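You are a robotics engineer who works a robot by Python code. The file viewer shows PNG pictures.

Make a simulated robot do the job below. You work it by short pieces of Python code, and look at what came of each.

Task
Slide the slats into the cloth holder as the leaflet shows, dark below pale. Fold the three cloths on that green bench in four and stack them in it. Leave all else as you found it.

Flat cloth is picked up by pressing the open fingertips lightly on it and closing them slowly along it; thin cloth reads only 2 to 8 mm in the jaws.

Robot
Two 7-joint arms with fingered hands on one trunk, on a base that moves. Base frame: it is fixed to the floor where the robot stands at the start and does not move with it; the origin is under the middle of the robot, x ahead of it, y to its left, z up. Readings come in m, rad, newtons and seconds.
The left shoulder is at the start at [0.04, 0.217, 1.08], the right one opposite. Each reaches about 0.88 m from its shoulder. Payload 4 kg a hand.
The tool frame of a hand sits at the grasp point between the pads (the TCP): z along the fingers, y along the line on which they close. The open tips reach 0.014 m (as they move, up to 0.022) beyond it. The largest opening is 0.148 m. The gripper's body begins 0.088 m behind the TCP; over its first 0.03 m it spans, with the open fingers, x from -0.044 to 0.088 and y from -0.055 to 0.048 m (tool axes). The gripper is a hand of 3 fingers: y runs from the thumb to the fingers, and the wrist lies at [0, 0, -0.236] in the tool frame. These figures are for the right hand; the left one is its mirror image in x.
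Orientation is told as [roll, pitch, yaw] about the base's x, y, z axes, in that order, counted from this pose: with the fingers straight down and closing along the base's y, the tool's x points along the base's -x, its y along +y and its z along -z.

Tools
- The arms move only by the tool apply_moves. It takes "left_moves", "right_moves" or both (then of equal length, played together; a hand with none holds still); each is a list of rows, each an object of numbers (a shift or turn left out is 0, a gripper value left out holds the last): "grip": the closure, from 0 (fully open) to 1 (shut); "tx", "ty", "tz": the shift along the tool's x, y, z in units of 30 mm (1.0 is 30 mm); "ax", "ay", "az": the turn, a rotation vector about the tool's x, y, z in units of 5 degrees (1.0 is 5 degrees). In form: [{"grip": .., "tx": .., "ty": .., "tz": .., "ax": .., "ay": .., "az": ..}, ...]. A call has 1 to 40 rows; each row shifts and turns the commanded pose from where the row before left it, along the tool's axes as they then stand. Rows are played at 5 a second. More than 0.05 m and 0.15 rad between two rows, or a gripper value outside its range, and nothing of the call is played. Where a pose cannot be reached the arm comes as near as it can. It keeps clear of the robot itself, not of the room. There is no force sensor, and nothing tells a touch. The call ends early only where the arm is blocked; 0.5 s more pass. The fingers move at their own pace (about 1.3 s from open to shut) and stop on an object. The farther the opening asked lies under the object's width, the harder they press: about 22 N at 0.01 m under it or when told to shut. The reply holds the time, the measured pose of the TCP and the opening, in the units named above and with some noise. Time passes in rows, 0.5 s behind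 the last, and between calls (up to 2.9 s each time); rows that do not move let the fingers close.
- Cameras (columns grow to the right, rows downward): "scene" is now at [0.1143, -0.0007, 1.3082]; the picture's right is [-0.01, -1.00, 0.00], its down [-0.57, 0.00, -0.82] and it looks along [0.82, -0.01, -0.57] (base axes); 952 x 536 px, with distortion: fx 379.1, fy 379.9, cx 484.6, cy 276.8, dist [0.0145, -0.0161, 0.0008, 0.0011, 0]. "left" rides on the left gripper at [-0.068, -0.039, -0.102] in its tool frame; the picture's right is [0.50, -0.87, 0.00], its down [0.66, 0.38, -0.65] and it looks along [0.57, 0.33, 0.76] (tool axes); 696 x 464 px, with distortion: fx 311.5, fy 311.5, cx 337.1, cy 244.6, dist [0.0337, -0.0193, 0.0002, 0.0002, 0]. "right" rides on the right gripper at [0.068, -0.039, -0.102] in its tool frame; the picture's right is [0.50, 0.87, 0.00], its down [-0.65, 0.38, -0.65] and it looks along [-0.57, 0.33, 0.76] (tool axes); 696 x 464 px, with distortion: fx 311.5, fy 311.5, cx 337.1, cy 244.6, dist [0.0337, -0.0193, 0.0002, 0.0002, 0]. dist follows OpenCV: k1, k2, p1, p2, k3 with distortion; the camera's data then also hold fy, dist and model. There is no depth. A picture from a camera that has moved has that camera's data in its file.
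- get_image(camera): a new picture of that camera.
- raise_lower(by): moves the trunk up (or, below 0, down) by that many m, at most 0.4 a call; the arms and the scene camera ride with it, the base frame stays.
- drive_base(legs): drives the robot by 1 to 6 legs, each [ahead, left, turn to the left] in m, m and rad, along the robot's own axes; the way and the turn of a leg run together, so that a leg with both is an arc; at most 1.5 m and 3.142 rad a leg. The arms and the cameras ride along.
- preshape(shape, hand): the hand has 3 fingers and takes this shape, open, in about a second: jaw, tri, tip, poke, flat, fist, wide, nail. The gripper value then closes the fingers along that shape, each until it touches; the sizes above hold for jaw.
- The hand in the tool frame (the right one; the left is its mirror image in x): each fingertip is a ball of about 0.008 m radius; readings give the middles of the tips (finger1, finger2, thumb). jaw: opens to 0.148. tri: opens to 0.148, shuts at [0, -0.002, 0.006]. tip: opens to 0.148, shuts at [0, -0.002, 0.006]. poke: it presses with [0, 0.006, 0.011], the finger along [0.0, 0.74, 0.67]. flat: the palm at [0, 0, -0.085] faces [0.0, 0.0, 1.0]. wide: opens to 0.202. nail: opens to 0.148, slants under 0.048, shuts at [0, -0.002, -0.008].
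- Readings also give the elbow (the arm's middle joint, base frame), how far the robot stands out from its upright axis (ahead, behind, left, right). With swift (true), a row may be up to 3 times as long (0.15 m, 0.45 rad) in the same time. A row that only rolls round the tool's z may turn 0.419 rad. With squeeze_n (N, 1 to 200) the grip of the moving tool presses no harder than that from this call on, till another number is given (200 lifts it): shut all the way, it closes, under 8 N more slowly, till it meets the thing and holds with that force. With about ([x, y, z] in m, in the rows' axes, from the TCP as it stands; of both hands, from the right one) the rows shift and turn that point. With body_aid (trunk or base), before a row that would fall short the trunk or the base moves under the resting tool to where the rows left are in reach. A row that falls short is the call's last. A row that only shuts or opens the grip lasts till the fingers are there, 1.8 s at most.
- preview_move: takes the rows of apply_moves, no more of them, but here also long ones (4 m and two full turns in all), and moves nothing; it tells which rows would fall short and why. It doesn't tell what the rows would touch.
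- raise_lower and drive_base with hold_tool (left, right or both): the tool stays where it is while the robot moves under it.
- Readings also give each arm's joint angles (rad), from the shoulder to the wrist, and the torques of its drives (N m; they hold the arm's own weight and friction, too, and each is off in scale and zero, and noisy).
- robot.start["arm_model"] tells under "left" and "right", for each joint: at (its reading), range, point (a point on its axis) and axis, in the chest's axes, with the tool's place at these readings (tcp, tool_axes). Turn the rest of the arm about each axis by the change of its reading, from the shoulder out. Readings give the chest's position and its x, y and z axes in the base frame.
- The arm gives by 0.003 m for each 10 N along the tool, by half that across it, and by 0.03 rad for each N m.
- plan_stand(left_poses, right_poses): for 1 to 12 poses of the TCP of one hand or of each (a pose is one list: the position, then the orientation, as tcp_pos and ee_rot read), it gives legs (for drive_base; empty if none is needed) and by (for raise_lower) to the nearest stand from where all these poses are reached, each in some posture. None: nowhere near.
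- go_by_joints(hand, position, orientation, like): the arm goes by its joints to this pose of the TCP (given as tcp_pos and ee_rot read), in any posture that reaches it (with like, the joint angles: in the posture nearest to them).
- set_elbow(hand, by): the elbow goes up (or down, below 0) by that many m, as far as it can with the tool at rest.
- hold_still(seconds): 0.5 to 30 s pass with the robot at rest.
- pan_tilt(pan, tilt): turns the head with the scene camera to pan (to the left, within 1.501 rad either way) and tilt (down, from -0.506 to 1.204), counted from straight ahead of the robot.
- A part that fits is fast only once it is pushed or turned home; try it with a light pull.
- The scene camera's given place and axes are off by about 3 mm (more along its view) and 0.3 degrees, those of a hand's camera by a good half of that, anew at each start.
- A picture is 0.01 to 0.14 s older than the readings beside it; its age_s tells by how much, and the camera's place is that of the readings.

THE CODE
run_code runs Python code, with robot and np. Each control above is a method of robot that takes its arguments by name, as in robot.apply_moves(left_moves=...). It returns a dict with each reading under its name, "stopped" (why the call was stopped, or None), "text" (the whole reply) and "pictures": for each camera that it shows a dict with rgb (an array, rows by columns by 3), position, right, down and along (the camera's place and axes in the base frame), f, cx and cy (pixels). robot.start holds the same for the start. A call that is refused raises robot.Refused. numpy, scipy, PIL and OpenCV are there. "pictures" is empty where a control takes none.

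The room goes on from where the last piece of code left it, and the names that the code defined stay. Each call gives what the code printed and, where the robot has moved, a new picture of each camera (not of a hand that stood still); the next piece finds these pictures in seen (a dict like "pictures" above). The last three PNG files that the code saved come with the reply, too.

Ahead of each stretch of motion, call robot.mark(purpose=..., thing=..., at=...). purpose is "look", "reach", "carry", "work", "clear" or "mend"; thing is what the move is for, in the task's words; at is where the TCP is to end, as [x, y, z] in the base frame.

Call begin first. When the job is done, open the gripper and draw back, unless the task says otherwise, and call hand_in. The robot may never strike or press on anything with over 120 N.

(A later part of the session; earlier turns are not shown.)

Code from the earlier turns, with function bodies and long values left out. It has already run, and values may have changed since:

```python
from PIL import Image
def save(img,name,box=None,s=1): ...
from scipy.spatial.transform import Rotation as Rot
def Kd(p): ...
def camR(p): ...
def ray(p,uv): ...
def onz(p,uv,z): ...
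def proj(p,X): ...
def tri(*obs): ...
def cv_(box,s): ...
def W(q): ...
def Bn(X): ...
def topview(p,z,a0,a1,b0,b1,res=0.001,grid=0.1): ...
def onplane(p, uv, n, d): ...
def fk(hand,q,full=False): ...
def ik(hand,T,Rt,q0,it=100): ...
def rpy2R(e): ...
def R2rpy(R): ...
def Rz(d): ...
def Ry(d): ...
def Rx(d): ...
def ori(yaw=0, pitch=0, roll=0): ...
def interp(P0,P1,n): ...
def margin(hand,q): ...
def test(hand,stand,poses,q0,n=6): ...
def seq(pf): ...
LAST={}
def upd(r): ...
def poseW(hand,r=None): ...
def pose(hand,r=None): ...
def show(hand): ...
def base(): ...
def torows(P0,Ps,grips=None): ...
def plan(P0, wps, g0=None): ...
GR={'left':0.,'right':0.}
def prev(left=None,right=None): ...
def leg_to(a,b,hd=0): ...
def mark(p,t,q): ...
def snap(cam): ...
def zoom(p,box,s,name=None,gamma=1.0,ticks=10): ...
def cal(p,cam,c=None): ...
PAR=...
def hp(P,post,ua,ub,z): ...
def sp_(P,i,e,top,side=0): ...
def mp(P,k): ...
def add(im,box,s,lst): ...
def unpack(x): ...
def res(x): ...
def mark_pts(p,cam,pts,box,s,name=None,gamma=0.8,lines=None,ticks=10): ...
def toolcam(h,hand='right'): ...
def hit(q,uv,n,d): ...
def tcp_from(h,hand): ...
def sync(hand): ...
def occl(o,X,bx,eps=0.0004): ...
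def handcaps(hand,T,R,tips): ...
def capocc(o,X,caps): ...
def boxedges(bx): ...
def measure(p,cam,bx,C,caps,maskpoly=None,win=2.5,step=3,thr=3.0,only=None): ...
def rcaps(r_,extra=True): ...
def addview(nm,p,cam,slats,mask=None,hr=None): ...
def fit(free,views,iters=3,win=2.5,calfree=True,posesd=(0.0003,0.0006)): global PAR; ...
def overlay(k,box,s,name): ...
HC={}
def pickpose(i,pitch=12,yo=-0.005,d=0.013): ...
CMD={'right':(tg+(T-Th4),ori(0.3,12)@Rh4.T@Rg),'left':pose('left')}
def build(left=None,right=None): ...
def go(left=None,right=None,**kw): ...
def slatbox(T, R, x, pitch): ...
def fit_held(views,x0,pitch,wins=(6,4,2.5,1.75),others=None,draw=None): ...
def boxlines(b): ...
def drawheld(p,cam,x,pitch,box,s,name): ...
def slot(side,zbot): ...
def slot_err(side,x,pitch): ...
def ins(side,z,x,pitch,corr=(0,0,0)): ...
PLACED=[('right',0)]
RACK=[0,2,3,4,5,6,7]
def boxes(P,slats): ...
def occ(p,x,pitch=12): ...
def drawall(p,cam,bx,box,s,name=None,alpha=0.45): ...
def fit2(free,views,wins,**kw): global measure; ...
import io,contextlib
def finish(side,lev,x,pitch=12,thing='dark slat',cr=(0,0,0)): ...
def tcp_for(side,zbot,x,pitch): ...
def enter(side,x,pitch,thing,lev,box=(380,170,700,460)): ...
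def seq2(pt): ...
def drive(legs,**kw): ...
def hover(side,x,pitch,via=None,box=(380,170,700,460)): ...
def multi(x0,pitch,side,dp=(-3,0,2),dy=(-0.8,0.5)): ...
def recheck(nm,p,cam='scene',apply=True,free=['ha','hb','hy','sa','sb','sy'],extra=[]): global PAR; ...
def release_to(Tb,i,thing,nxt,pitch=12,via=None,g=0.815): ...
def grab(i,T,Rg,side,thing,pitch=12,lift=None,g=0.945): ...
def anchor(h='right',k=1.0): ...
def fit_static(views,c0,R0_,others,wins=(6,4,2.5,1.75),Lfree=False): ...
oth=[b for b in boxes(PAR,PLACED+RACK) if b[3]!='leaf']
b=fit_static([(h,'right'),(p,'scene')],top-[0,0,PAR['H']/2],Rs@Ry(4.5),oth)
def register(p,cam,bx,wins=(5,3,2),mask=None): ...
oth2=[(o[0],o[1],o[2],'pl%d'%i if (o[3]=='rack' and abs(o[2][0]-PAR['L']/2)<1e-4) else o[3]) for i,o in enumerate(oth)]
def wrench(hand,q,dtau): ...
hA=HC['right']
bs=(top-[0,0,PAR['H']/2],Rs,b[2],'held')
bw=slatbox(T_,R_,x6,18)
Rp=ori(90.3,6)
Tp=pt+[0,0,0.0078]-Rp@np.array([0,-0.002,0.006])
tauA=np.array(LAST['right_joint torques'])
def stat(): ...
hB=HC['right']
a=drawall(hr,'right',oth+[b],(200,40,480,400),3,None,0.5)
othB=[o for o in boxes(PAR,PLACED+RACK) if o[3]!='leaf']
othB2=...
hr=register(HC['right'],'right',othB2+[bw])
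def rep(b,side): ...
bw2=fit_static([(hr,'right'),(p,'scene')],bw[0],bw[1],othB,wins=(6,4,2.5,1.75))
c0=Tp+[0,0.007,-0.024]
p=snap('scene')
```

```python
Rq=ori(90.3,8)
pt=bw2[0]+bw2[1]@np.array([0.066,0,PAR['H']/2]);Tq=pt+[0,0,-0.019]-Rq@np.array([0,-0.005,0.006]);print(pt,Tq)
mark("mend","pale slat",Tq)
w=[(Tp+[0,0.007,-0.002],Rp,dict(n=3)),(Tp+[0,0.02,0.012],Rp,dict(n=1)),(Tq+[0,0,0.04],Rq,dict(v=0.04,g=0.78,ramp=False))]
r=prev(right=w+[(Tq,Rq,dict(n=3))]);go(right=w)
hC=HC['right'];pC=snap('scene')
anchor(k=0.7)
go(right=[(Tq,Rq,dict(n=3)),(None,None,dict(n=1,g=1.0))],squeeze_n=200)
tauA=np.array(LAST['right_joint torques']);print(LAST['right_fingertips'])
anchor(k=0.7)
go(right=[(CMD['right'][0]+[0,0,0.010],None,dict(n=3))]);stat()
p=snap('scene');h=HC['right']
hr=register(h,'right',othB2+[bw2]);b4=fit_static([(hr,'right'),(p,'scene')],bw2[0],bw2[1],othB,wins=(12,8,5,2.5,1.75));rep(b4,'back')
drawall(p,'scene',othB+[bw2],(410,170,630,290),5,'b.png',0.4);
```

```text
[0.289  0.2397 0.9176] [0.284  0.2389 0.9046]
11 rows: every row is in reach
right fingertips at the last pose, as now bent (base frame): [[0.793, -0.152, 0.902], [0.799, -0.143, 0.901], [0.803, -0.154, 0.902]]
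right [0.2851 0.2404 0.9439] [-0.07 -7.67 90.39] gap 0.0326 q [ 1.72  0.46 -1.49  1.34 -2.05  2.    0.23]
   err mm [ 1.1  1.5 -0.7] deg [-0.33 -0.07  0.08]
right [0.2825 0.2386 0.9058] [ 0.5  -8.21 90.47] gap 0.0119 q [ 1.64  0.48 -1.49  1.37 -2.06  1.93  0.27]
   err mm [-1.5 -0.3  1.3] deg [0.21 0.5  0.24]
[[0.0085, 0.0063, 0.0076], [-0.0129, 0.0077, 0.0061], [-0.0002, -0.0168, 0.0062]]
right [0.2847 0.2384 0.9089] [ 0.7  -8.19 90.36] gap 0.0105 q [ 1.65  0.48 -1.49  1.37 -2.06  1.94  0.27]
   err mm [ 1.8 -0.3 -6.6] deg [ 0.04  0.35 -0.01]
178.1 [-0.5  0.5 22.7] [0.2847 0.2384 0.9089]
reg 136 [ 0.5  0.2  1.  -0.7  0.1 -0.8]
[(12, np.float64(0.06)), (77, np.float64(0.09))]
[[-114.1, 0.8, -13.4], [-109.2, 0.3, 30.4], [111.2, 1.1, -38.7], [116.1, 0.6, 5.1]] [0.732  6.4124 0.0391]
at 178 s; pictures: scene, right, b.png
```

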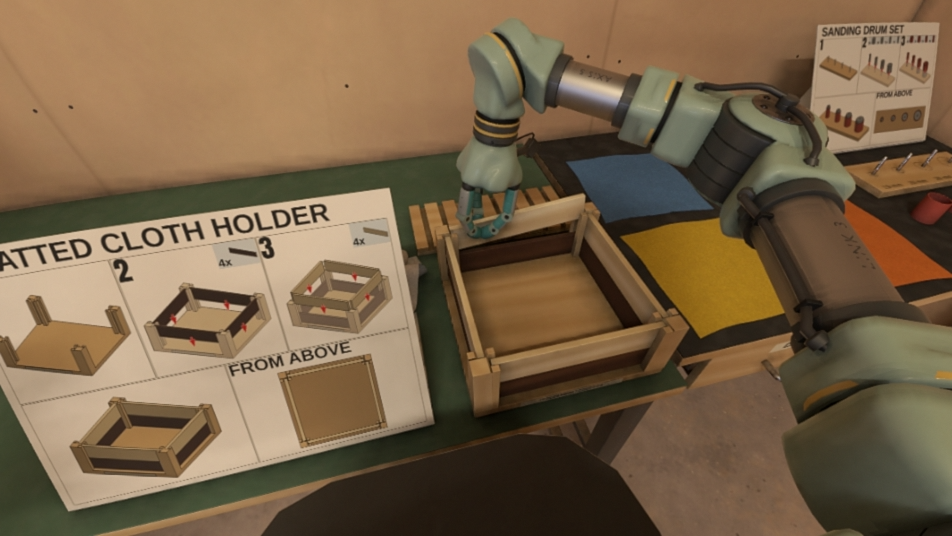

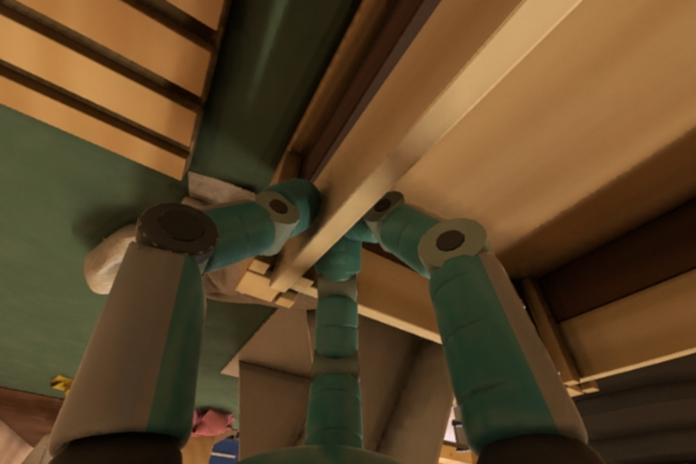

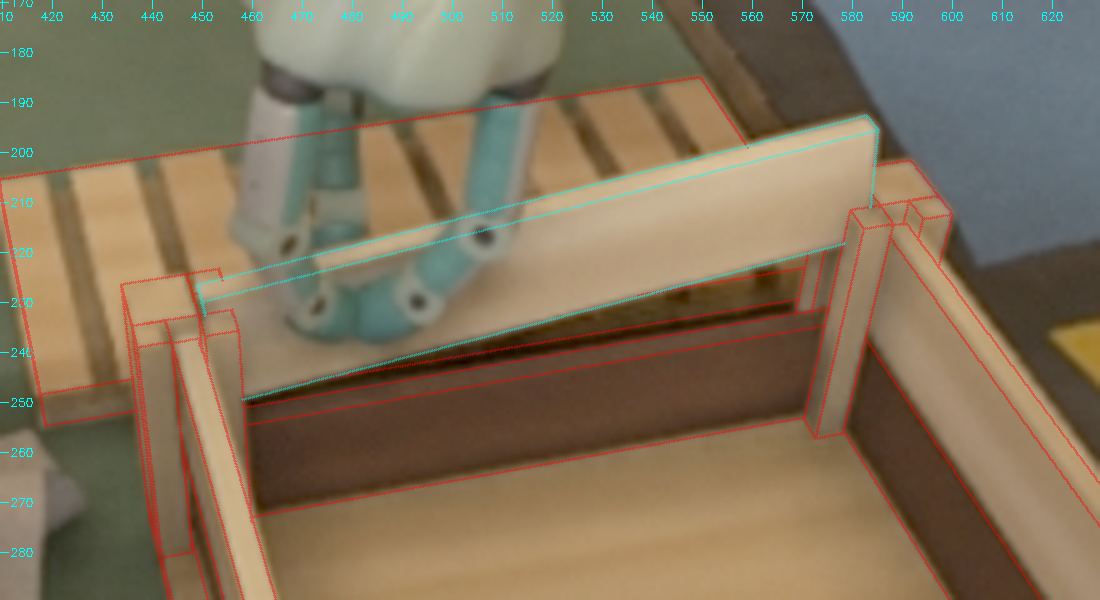

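```python
Rp=ori(90.3,2)
pt=bw2[0]+bw2[1]@np.array([-0.098,0,PAR['H']/2])
Tp=pt+[0,0,0.0078]-Rp@np.array([0,-0.002,0.006]);print(pt,Tp)
mark("mend","pale slat",Tp-[0,0,0.034])
Tc=CMD['right'][0]
go(right=[(Tc+[0,0,-0.006],None,dict(n=1)),(None,None,dict(n=1,g=0.8))])
w=[(Tc+[0,-0.005,0.032],None,dict(n=1)),(Tp+[0,0.03,0.02],Rp,dict(v=0.04,g=1.0)),(Tp+[0,0,0.007],Rp,dict(n=2))]
r=prev(right=w+[(Tp-[0,0,0.042],None,dict(n=4))]);go(right=w)
tauA=np.array(LAST['right_joint torques']);anchor(k=0.7)
go(right=[(Tp+[0,0,-0.004],Rp,dict(n=2)),(Tp+[0,0.006,-0.033],Rp,dict(n=4))])
if not stat():
    go(right=[(Tp+[0,0.008,-0.0385],Rp,dict(n=1))])
    if not stat():
        go(right=[(Tp+[0,0.009,-0.043],Rp,dict(n=1))]);stat()
p=snap('scene');zoom(p,(410,170,630,290),5,'b.png',0.8);
```

```text
[0.2907 0.0768 0.9359] [0.2887 0.0766 0.9497]
right [0.284  0.24   0.9097] [ 0.26 -8.35 90.43] gap 0.0302 q [ 1.65  0.48 -1.49  1.37 -2.06  1.94  0.26]
   err mm [1.  1.3 0.2] deg [ 0.2  -0.09 -0.  ]
11 rows: every row is in reach
right fingertips at the last pose, as now bent (base frame): [[0.693, -0.301, 0.902], [0.714, -0.268, 0.903], [0.734, -0.303, 0.903]]
right [0.2895 0.0762 0.9574] [-0.23 -1.91 90.3 ] gap 0.0 q [ 1.84  0.69 -1.67  1.28 -2.06  2.06 -0.1 ]
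   err mm [ 0.9 -0.4  0.7] deg [-0.09 -0.23 -0.01]
right [0.2883 0.0822 0.948 ] [-1.85 -1.92 89.97] gap 0.0 q [ 1.8   0.7  -1.65  1.3  -2.07  2.01 -0.05]
   err mm [-0.4 -0.3 31.3] deg [-0.07 -1.85 -0.39]
183.1 [  2.4  12.1 -71.4] [0.2883 0.0822 0.948 ]
STOPPED stopped in row 1 (right hand): the arm was blocked; the commanded pose is now the measured one t: 183.9
left_tcp_pos: [0.7842, 0.5214, 0.9734]
left_ee_rot: [0.0, 0.003, -0.569]
left_finger_gap: 0.148
left_shape: jaw
left_fingertips: [[-0.0708, 0.0409, 0.0055], [0.0715, 0.0411, 0.0057], [0.0002, -0.0815, 0.0058]]
left_joint angles: [2.059, 1.737, -1.386, 2.41, -2.388, 2.862, -2.08]
left_joint torques: [2.88, -6.86, 4.29, -3.6, -0.05, 0.04, 0.15]
left_elbow: [0.7028, 0.7502, 1.0673]
right_tcp
right [0.2932 0.0818 0.9502] [-1.5  -1.97 90.02] gap 0.0 q [ 1.82  0.69 -1.66  1.3  -2.07  2.02 -0.06]
   err mm [ 4.6 -2.7 39. ] deg [-0.02 -1.5  -0.33]
183.9 [  4.   -2.1 -13.7] [0.2932 0.0818 0.9502]
STOPPED stopped in row 1 (right hand): the arm was blocked; the commanded pose is now the measured one t: 184.9
left_tcp_pos: [0.7834, 0.5209, 0.9746]
left_ee_rot: [0.002, 0.003, -0.569]
left_finger_gap: 0.148
left_shape: jaw
left_fingertips: [[-0.0708, 0.0409, 0.0055], [0.0715, 0.0411, 0.0057], [0.0002, -0.0815, 0.0058]]
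left_joint angles: [2.056, 1.737, -1.381, 2.41, -2.389, 2.868, -2.084]
left_joint torques: [3.02, -6.27, 4.96, -3.6, -0.07, 0.09, 0.17]
left_elbow: [0.7044, 0.7467, 1.0703]
right_
right [0.2936 0.0849 0.9495] [-2.53 -2.59 90.36] gap 0.0 q [ 1.81  0.7  -1.65  1.31 -2.06  2.   -0.04]
   err mm [ 5.  -0.6 42.8] deg [ 0.6  -2.53 -0.04]
184.9 [  2.3  -1.  -18.1] [0.2936 0.0849 0.9495]
at 185 s; pictures: scene, right, b.png
```

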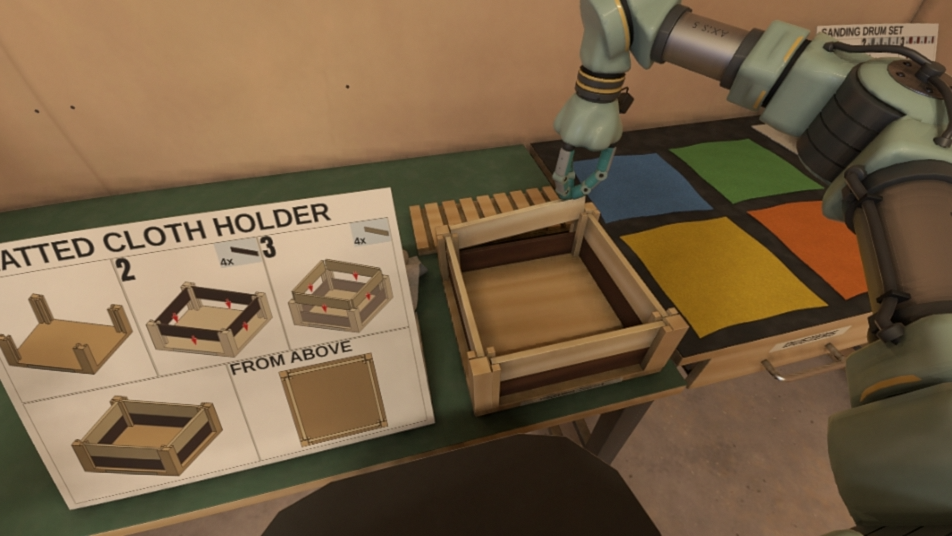

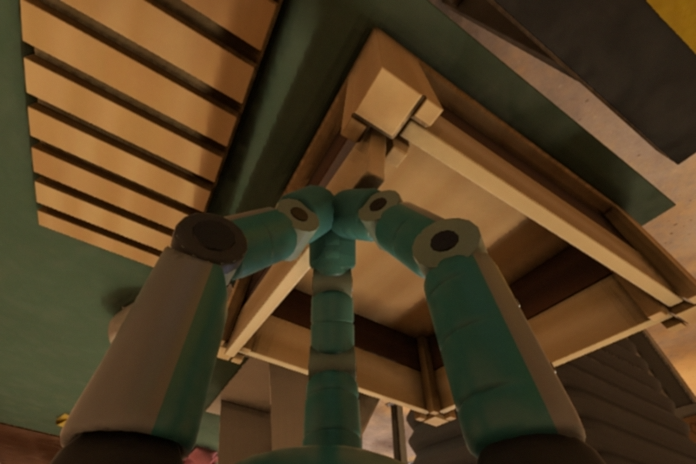

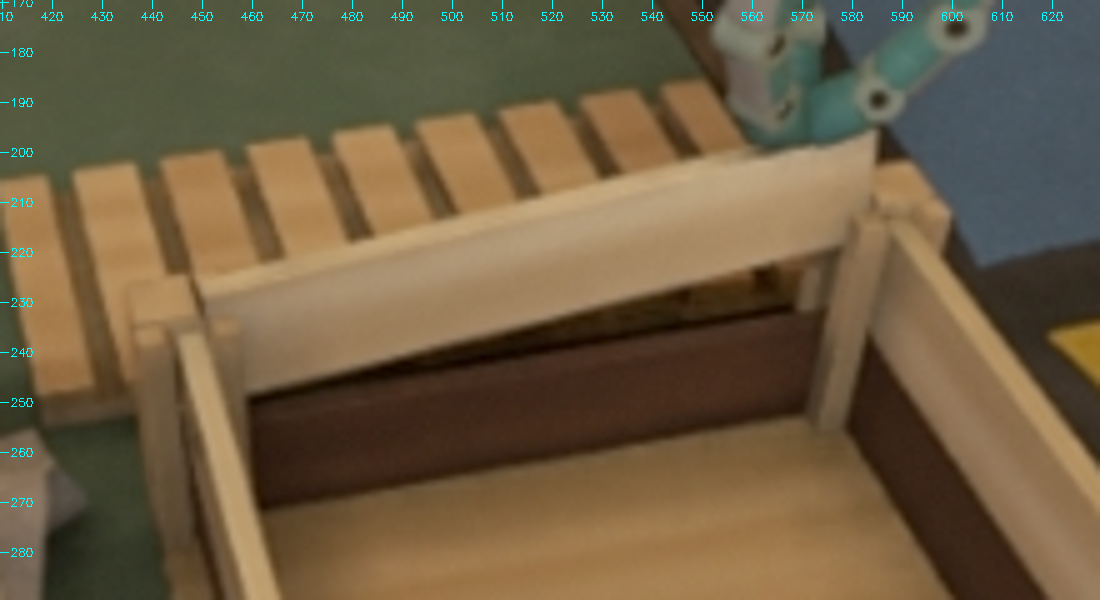

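```python
c0=Tp+[0,0.003,-0.021]
go(right=[(Tp+[0,0,0.004],Rp,dict(n=1)),(None,None,dict(n=1)),(c0,Rp,dict(n=3)),(c0+[-0.013,0,0],Rp,dict(n=2))]);stat();hD=HC['right']
r=go(right=[(c0+[0.013,0,0],Rp,dict(n=3))]);stat();hE=HC['right']
for hh_ in(hD,hE):
    hr=register(hh_,'right',othB2+[bw2]);b4=fit_static([(hr,'right')],bw2[0],bw2[1],othB,wins=(8,5,2.5,1.75));rep(b4,'back')
Image.fromarray(np.hstack([zoom(hD,(300,60,460,200),4.5),zoom(hE,(300,60,460,200),4.5)])).save('a.png')
```

```text
right [0.2844 0.0807 0.9489] [-2.79 -2.12 90.51] gap 0.0 q [ 1.81  0.73 -1.65  1.37 -2.07  1.99 -0.02]
   err mm [ 8.7  1.2 20.2] deg [ 0.14 -2.79  0.11]
186.9 [-14.1   5.7 -60.5] [0.2844 0.0807 0.9489]
right [0.2949 0.0817 0.9476] [-0.35 -2.21 90.11] gap 0.0 q [ 1.81  0.66 -1.68  1.22 -2.05  2.02 -0.12]
   err mm [-6.7  2.1 18.9] deg [ 0.22 -0.35 -0.2 ]
188.0 [ 14.6   1.7 -54.7] [0.2949 0.0817 0.9476]
reg 523 [ 0.3 -1.3  0.4 -2.3  2.5  1.5]
[(78, np.float64(0.12))]
[[-114.7, -0.4, -12.7], [-109.3, 0.2, 31.1], [110.2, 0.4, -40.7], [115.7, 0.9, 3.0]] [-0.7497  7.1049  0.2458]
reg 680 [-0.2  1.1 -0.  -0.9 -0.2 -0.6]
[(122, np.float64(0.22))]
[[-113.5, 0.5, -17.0], [-109.1, 0.6, 26.9], [112.1, 0.9, -39.6], [116.5, 1.1, 4.3]] [-0.1737  5.7295  0.126 ]
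at 188 s; pictures: scene, left, a.png
```

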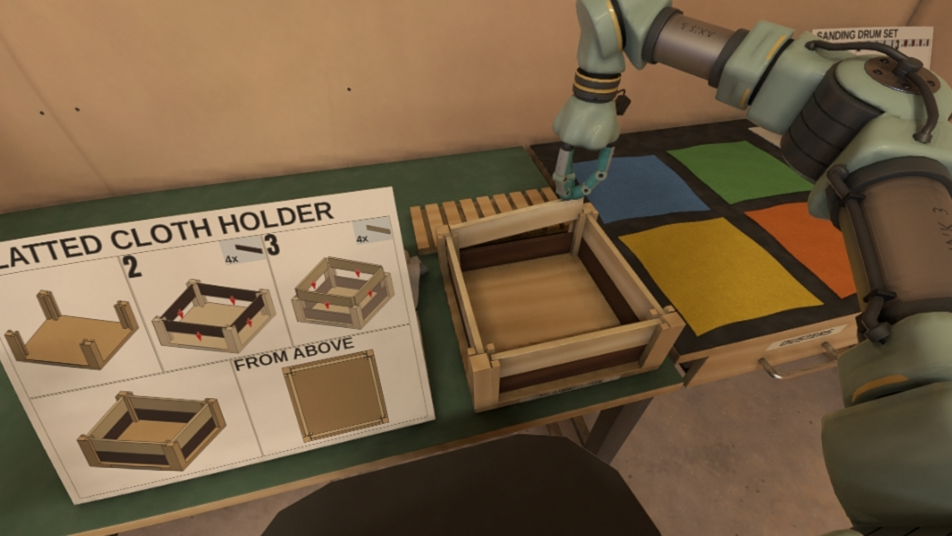

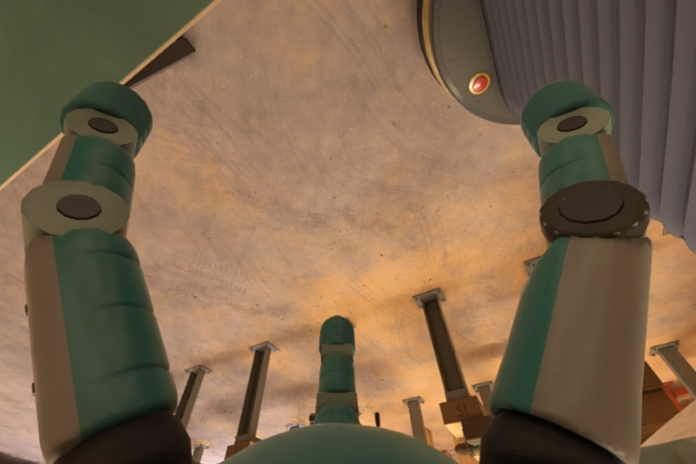

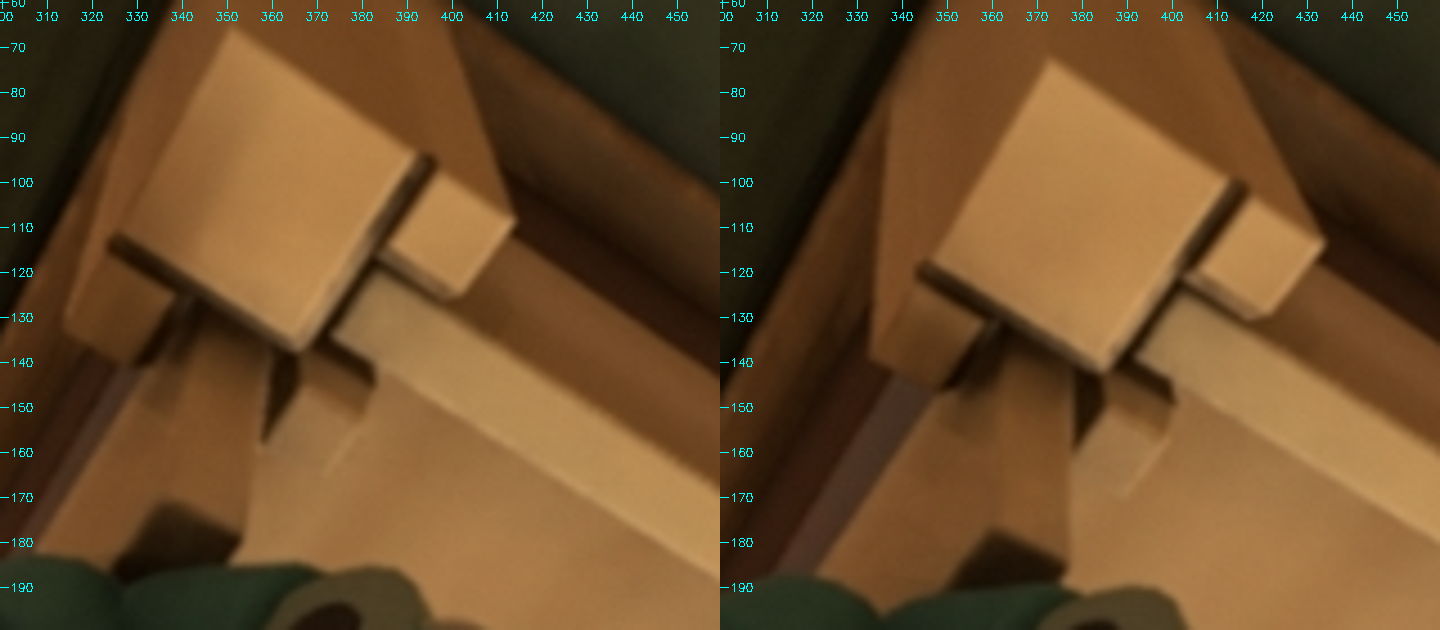

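```python
t0,Rg_=slot('back',PAR['zt']);b0=t0-[0,0,PAR['H']]
def corner(hh_,uv):
    with contextlib.redirect_stdout(io.StringIO()): hr=register(hh_,'right',othB2+[bw2])
    X=onplane(hr,uv,Rg_[:,0],Rg_[:,0]@b0-0.110);return (Rg_.T@(X-b0)*1e3).round(1)
print('first press',corner(hB,(372.3,170.0)));print('pull to me',corner(hD,(353.3,179.0)));print('push away',corner(hE,(377.0,185.8)))
Image.fromarray(np.hstack([zoom(hB,(345,150,385,190),11),zoom(hD,(325,158,365,198),11),zoom(hE,(348,164,388,204),11)])).save('a.png')
print(LAST['right_fingertips'])
```

```text
first press [-110.     1.6   33.2]
pull to me [-110.     2.2   32.2]
push away [-110.     1.6   33. ]
[[0.0037, 0.0027, 0.0048], [-0.0066, 0.0037, 0.004], [-0.0008, -0.0055, 0.006]]
at 188 s; pictures: a.png
```

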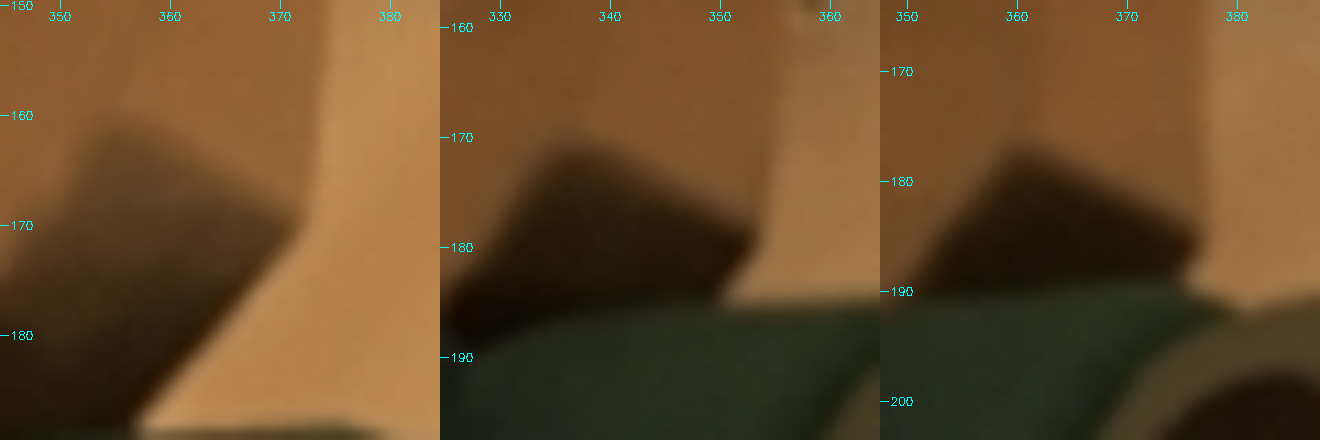

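```python
Rq=ori(90.3,11)
pt=bw2[0]+bw2[1]@np.array([0.062,0,-PAR['H']/2]);print(pt)
Tq=np.array([pt[0],pt[1],0.8665])-Rq@np.array([0,-0.004,0.006]);print(Tq)
mark("mend","pale slat",Tq)
w=[(Tp+[0,0.003,-0.002],Rp,dict(n=3)),(Tp+[0,0.02,0.012],Rp,dict(n=1)),([Tq[0],Tq[1],0.945],Rq,dict(v=0.04,g=0.78,ramp=False))]
r=prev(right=w+[(Tq,Rq,dict(n=4))]);go(right=w)
anchor(k=0.7)
go(right=[(Tq+[0,0,0.01],Rq,dict(n=4)),(Tq,Rq,dict(n=1)),(None,None,dict(n=1,g=1.0))],squeeze_n=200)
tauA=np.array(LAST['right_joint torques']);print(LAST['right_fingertips'])
p=snap('scene');zoom(p,(410,170,630,290),5,'b.png',0.8);
```

```text
[0.2885 0.2309 0.8743]
[0.2845 0.2297 0.8724]
12 rows: every row is in reach
right fingertips at the last pose, as now bent (base frame): [[0.789, -0.162, 0.861], [0.794, -0.154, 0.863], [0.799, -0.164, 0.86]]
right [0.2831 0.2289 0.9381] [  0.37 -10.73  90.23] gap 0.0328 q [ 1.71  0.51 -1.51  1.35 -1.97  1.93  0.23]
   err mm [-1.4 -0.8 -6.9] deg [-0.27  0.36  0.  ]
right [0.2851 0.2286 0.8711] [ -0.14 -11.12  90.32] gap 0.0005 q [ 1.58  0.53 -1.51  1.4  -2.01  1.8   0.3 ]
   err mm [ 0.6 -1.1 -1.3] deg [ 0.12 -0.14 -0.  ]
[[0.0064, 0.0035, 0.0058], [-0.006, 0.0046, 0.0057], [-0.0003, -0.0088, 0.0054]]
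at 193 s; pictures: scene, right, left, b.png
```

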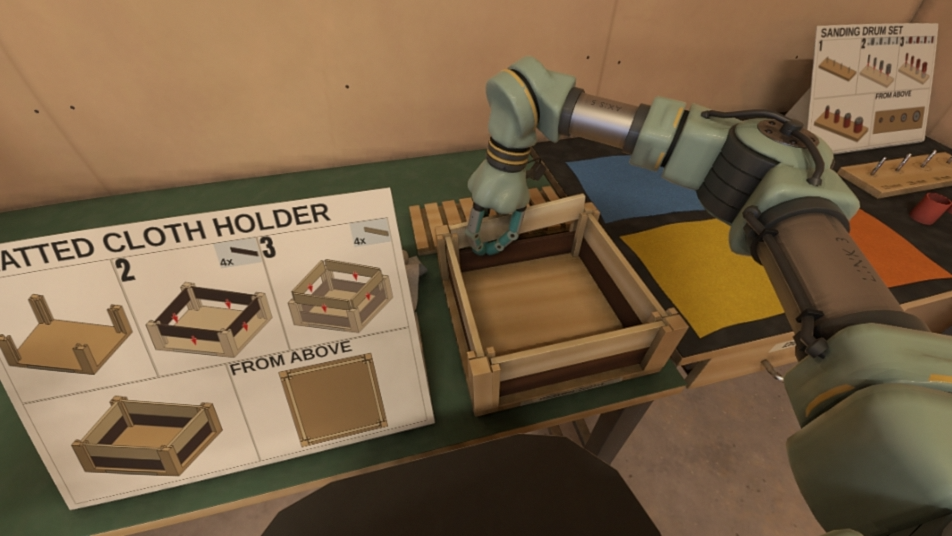

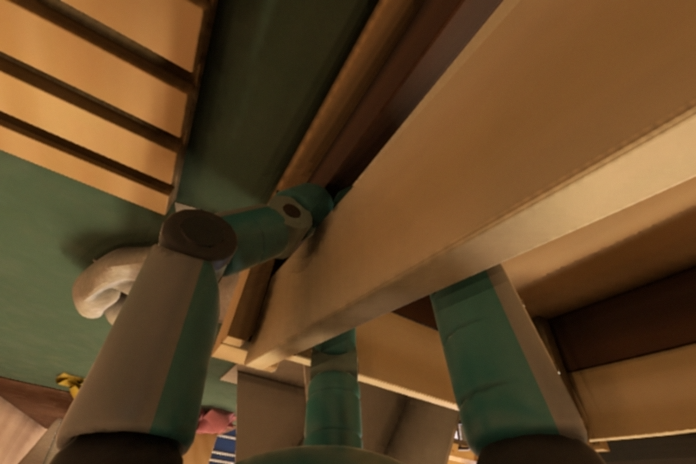

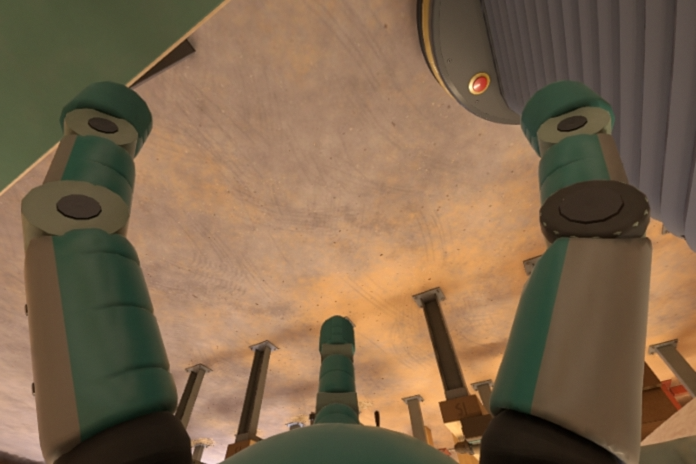

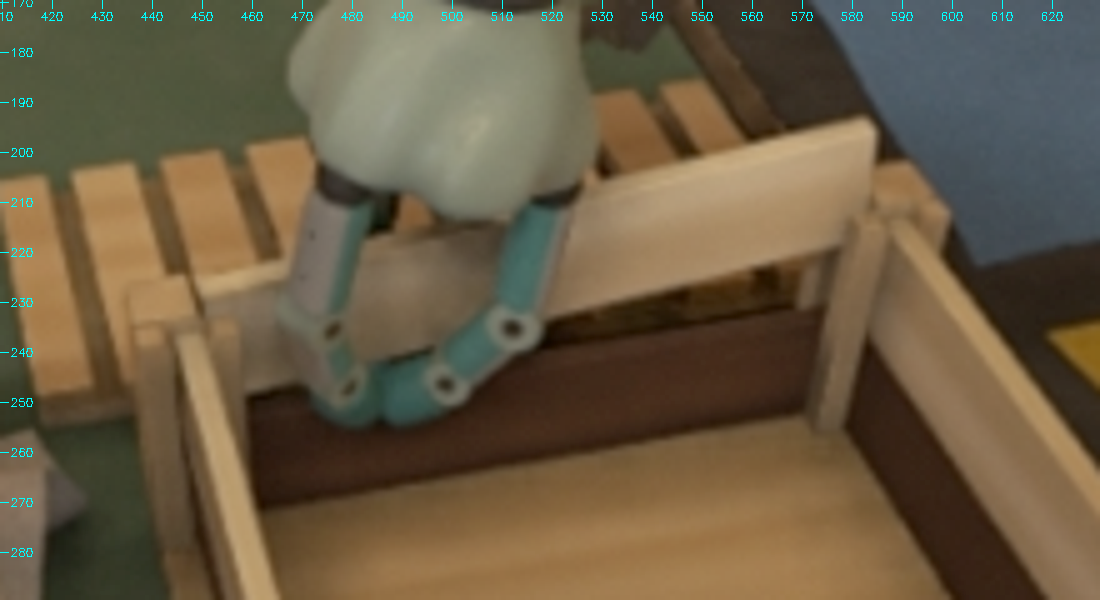

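```python
z00=pose('right')[0][2];Tc=CMD['right'][0].copy()
for dz in(0.012,0.017,0.022):
    r=go(right=[(Tc+[0,0,dz],None,dict(n=2))])
    F=wrench('right',LAST['right_joint angles'],np.array(LAST['right_joint torques'])-tauA)[0];print(dz,F,pose('right')[0][2]-z00,LAST['right_fingertips'])
    if r['bad'] or pose('right')[0][2]-z00>dz-0.005: break
p=snap('scene');h=HC['right']
drawall(p,'scene',othB+[bw2],(410,170,630,290),5,'b.png',0.4);
```

```text
right [0.2861 0.23   0.8734] [  0.43 -10.77  90.36] gap 0.0 q [ 1.59  0.53 -1.51  1.4  -2.01  1.81  0.3 ]
   err mm [  1.7   0.3 -11. ] deg [-0.23  0.42  0.14]
0.012 [-4.1 -5.2 26.6] 0.002359088942207266 [[0.0052, 0.0044, 0.0048], [-0.0054, 0.0046, 0.0055], [-0.0005, -0.0081, 0.0059]]
right [0.2853 0.2282 0.8736] [  0.47 -10.73  90.39] gap 0.0 q [ 1.6   0.52 -1.51  1.4  -2.01  1.82  0.3 ]
   err mm [  0.8  -1.5 -15.8] deg [-0.27  0.46  0.18]
0.017 [-3.9 -4.8 33. ] 0.00253376129606131 [[0.0052, 0.0044, 0.0048], [-0.0054, 0.0046, 0.0055], [-0.0005, -0.0081, 0.0059]]
right [0.2856 0.2296 0.8747] [  0.8  -10.78  90.16] gap 0.0 q [ 1.6   0.52 -1.52  1.4  -2.    1.82  0.3 ]
   err mm [  1.1  -0.1 -19.7] deg [-0.23  0.78  0.01]
0.022 [-1.8 -6.1 53.3] 0.0036225817781939673 [[0.005, 0.0025, 0.0055], [-0.0054, 0.0046, 0.0055], [-0.0003, -0.0093, 0.0072]]
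at 196 s; pictures: scene, right, b.png
```

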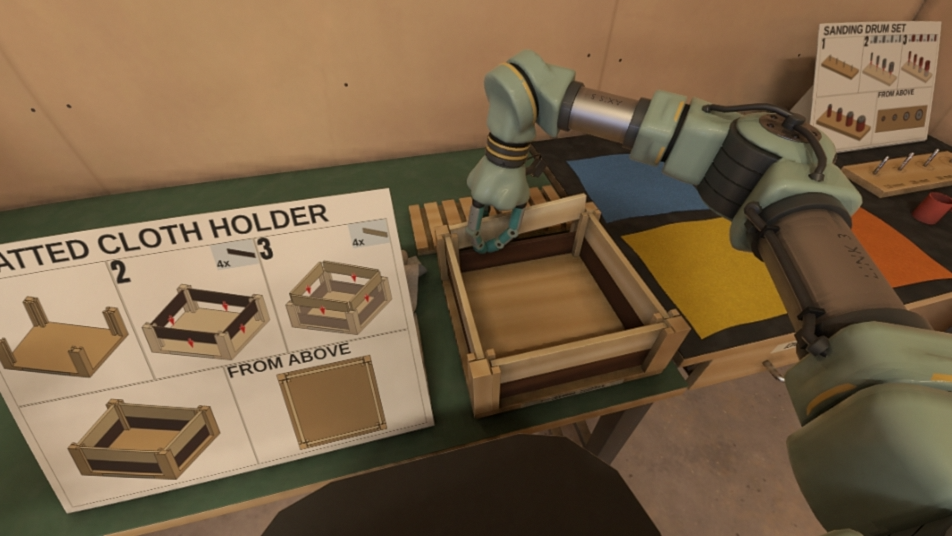

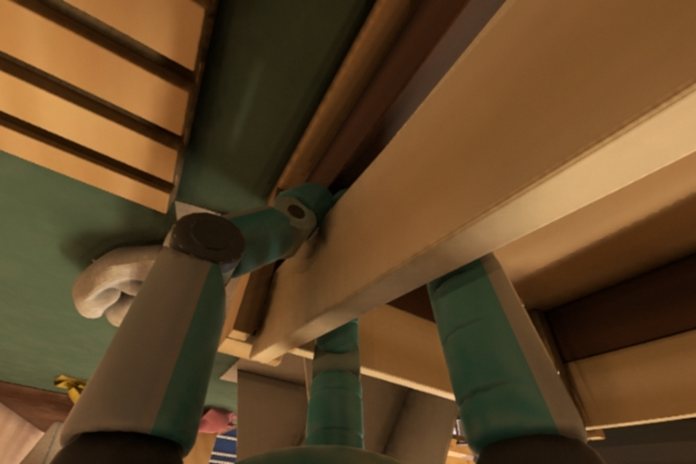

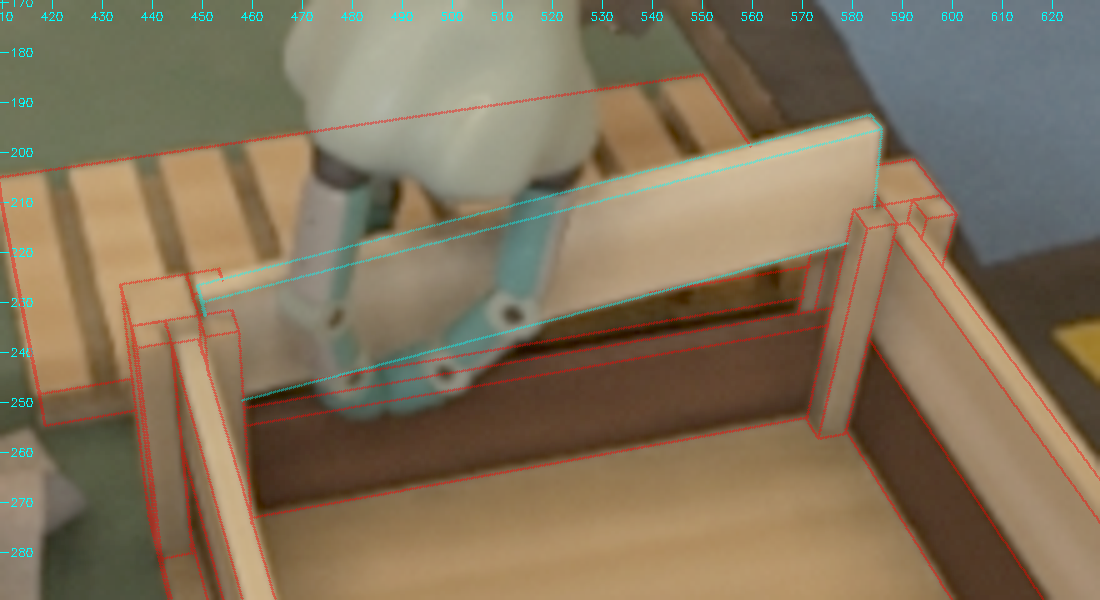

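```python
import inspect,time
print(LAST.keys() if hasattr(LAST,'keys') else type(LAST))
print(CMD, GR)
print(bw2)
ps=snap('scene'); pr=snap('right')
from PIL import Image
Image.fromarray(ps['rgb']).save('a.png'); Image.fromarray(pr['rgb']).save('b.png')
```

```text
dict_keys(['stopped', 'taken', 't', 'left_tcp_pos', 'left_ee_rot', 'left_finger_gap', 'left_shape', 'left_fingertips', 'left_joint angles', 'left_joint torques', 'left_elbow', 'right_tcp_pos', 'right_ee_rot', 'right_finger_gap', 'right_shape', 'right_fingertips', 'right_joint angles', 'right_joint torques', 'right_elbow', 'trunk travel left (down, up)', 'robot x, y, heading', 'stands out', 'chest position', 'chest axes', 'head pan, tilt', "left joints allow a turn about the tool's z of", "right joints allow a turn about the tool's z of", 'stopped in row 1 (right hand)'])
{'right': (array([0.2845, 0.2297, 0.8944]), array([[ 0.0051, -1.    , -0.001 ],
       [-0.9816, -0.0052,  0.1908],
       [-0.1908,  0.    , -0.9816]])), 'left': (array([-0.0922,  0.7969,  0.9739]), array([[-1.    , -0.0009, -0.0029],
       [-0.0009,  1.    ,  0.0003],
       [ 0.0029,  0.0003, -1.    ]]))} {'left': 0.0, 'right': 1.0}
(array([0.2894, 0.1717, 0.9031]), array([[-0.0101, -0.9999,  0.0127],
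       [ 0.9937, -0.0086,  0.1116],
       [-0.1115,  0.0137,  0.9937]]), array([0.1134, 0.0044, 0.022 ]), 'held')
at 196 s; pictures: a.png, b.png
```

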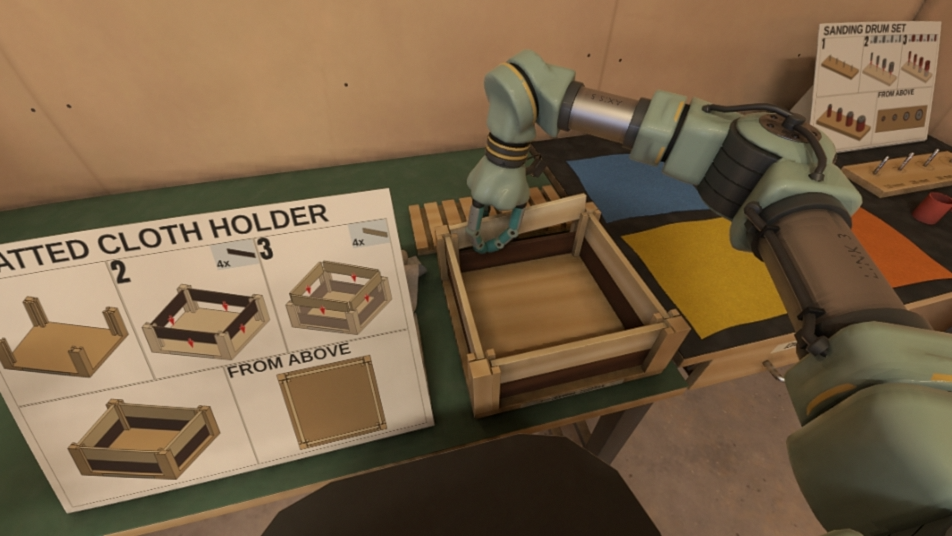

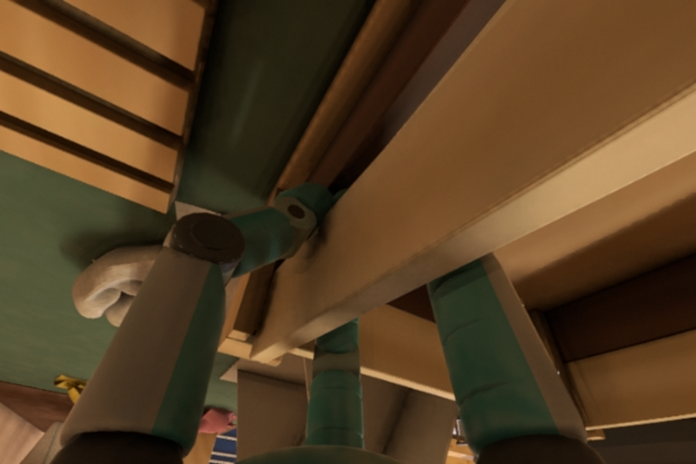

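```python
def st():
    F=wrench('right',LAST['right_joint angles'],np.array(LAST['right_joint torques'])-tauA)[0]
    T=pose('right')[0];print('t',LAST['t'],'F',F,'T',T.round(4),'defl',((CMD['right'][0]-T)*1000).round(1),'gap',LAST['right_finger_gap'],np.array(LAST['right_fingertips']) if 0 else '')
    return T
print(Tc,z00); st()
print(LAST['right_fingertips'])
mark('mend','pale slat',(0.2845,0.2297,0.90))
T0_,R0_=CMD['right']
r=go(right=[(T0_+[0,0,0.007],R0_,dict(n=5))])
st(); print(LAST['right_fingertips'])
```

```text
[0.2845 0.2297 0.8724] 0.8710596975523354
t 195.6 F [-1.8 -6.1 53.3] T [0.2856 0.2296 0.8747] defl [-1.1  0.1 19.7] gap 0.0 
[[0.005, 0.0025, 0.0055], [-0.0054, 0.0046, 0.0055], [-0.0003, -0.0093, 0.0072]]
right [0.2839 0.229  0.877 ] [  0.88 -10.77  90.23] gap 0.0 q [ 1.61  0.53 -1.51  1.41 -2.    1.83  0.3 ]
   err mm [ -0.5  -0.7 -24.4] deg [-0.23  0.87  0.1 ]
t 197.1 F [-4.9 -5.6 65.4] T [0.2839 0.229  0.877 ] defl [ 0.5  0.7 24.4] gap 0.0 
[[0.0059, 0.0031, 0.0055], [-0.0041, 0.005, 0.0065], [0.0003, -0.0096, 0.008]]
at 197 s; pictures: scene
```

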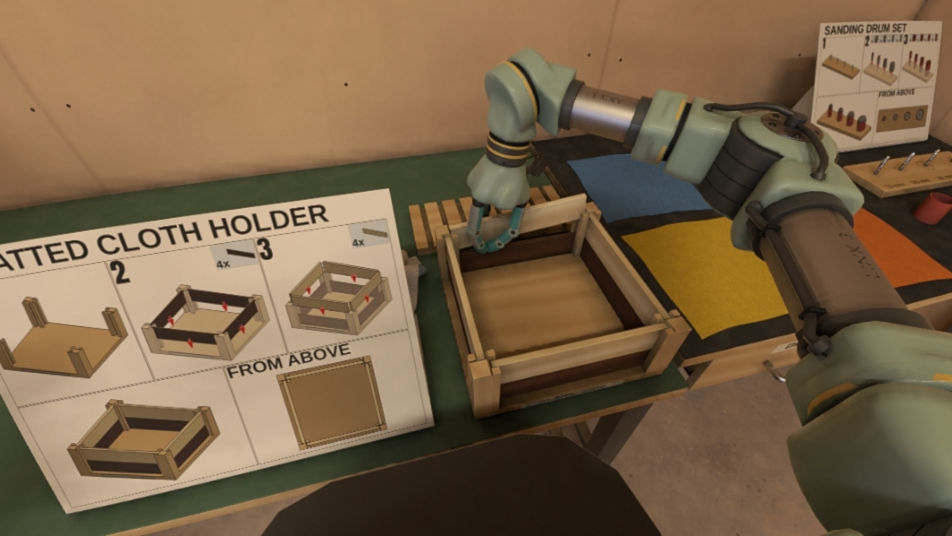

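```python
ps2=snap('scene'); pr2=snap('right')
A=zoom(ps,(420,170,700,420),3,None,0.8,ticks=0);B=zoom(ps2,(420,170,700,420),3,None,0.8,ticks=0)
save(np.hstack([A,B]),'a.png')
D=np.clip(128+3*(ps2['rgb'].astype(int)-ps['rgb'].astype(int)),0,255).astype(np.uint8)
zoom(D,(400,150,720,430),3,'b.png',ticks=0)
save(np.hstack([pr['rgb'],pr2['rgb']]),'c.png')
```

```text
at 197 s; pictures: a.png, b.png, c.png
```

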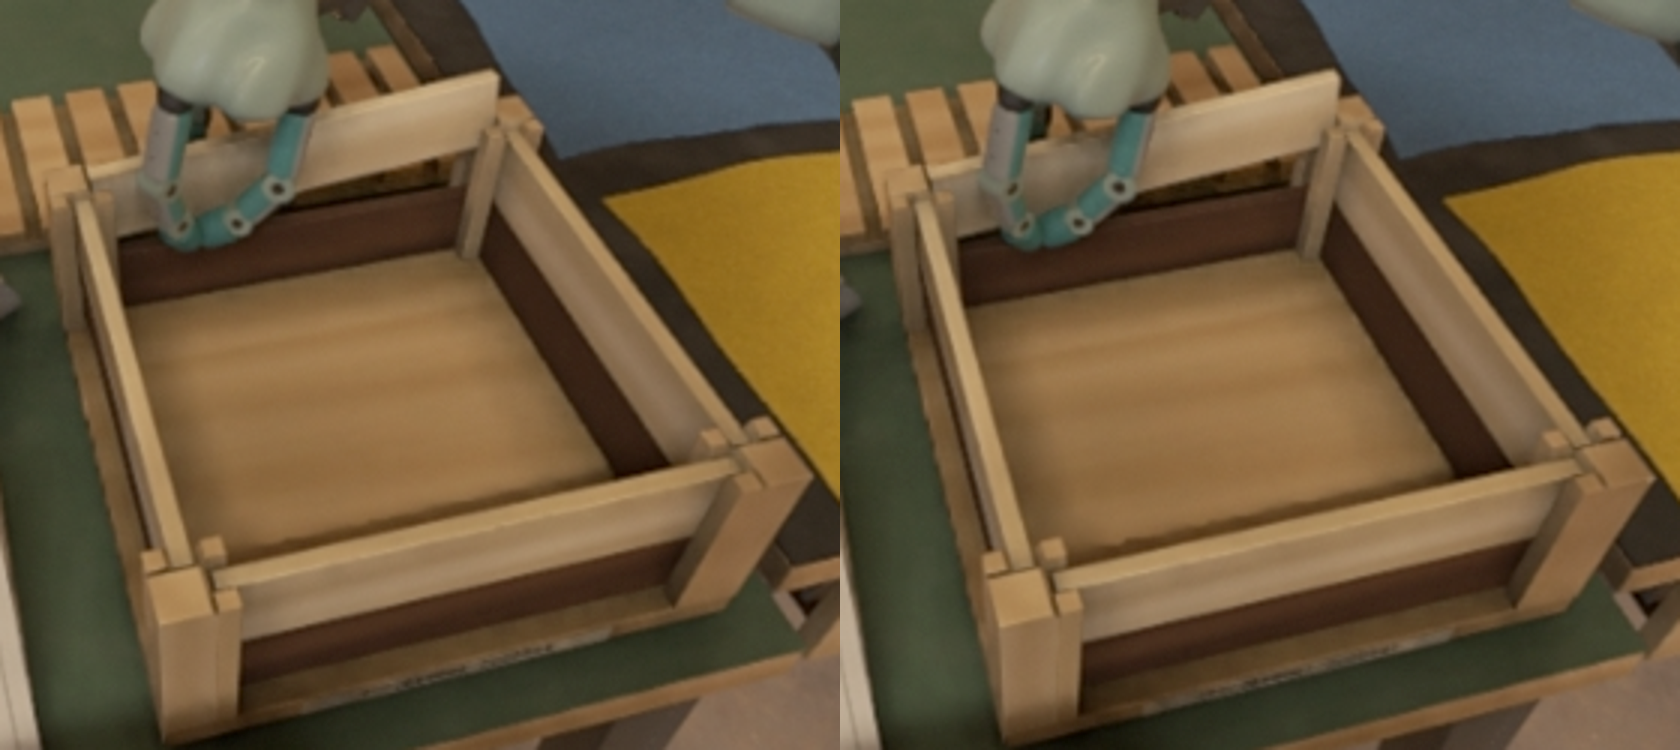

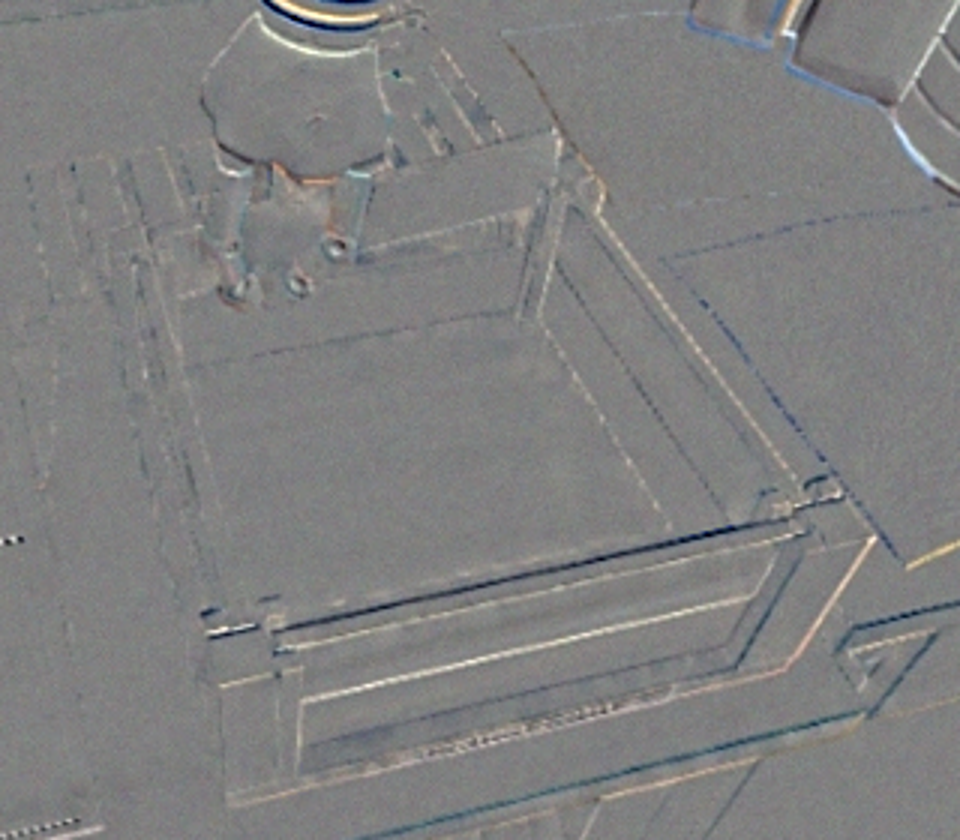

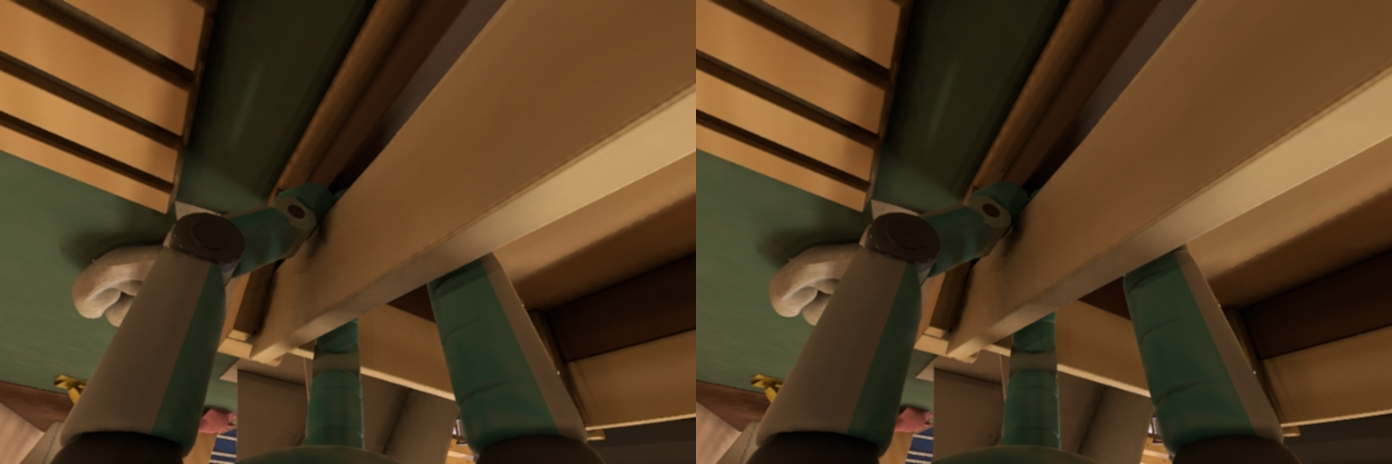

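```python
Tq,Rq=CMD['right']
def rock(da,dz=0,n=2):
    r=go(right=[(Tq+[da,0,dz],Rq,dict(n=n))]);T=st();print(LAST['right_fingertips'])
    return r['bad'] or T[2]>0.884
for da in (0.006,-0.006):
    if rock(da): break
pr3=snap('right');save(np.hstack([pr2['rgb'],pr3['rgb']]),'c.png')
```

```text
right [0.2872 0.2285 0.8782] [  1.06 -10.91  89.98] gap 0.0 q [ 1.61  0.52 -1.52  1.38 -2.    1.83  0.29]
   err mm [ -3.3  -1.2 -23.2] deg [-0.1   1.04 -0.12]
t 197.7 F [ 5.8 -2.5 61. ] T [0.2872 0.2285 0.8782] defl [ 3.3  1.2 23.2] gap 0.0 
[[0.0059, 0.0049, 0.0061], [-0.0038, 0.0082, 0.0063], [-0.0001, -0.0091, 0.0071]]
right [0.2828 0.2279 0.8881] [  0.2  -11.23  90.11] gap 0.0 q [ 1.6   0.54 -1.48  1.43 -2.03  1.85  0.31]
   err mm [  4.3  -1.8 -13.3] deg [ 0.23  0.2  -0.16]
t 198.7 F [-6.8 -0.2 25.8] T [0.2828 0.2279 0.8881] defl [-4.3  1.8 13.3] gap 0.0 
[[0.0051, 0.0046, 0.0059], [-0.0027, 0.004, 0.0053], [0.0003, -0.0157, 0.0105]]
at 199 s; pictures: scene, right, c.png
```

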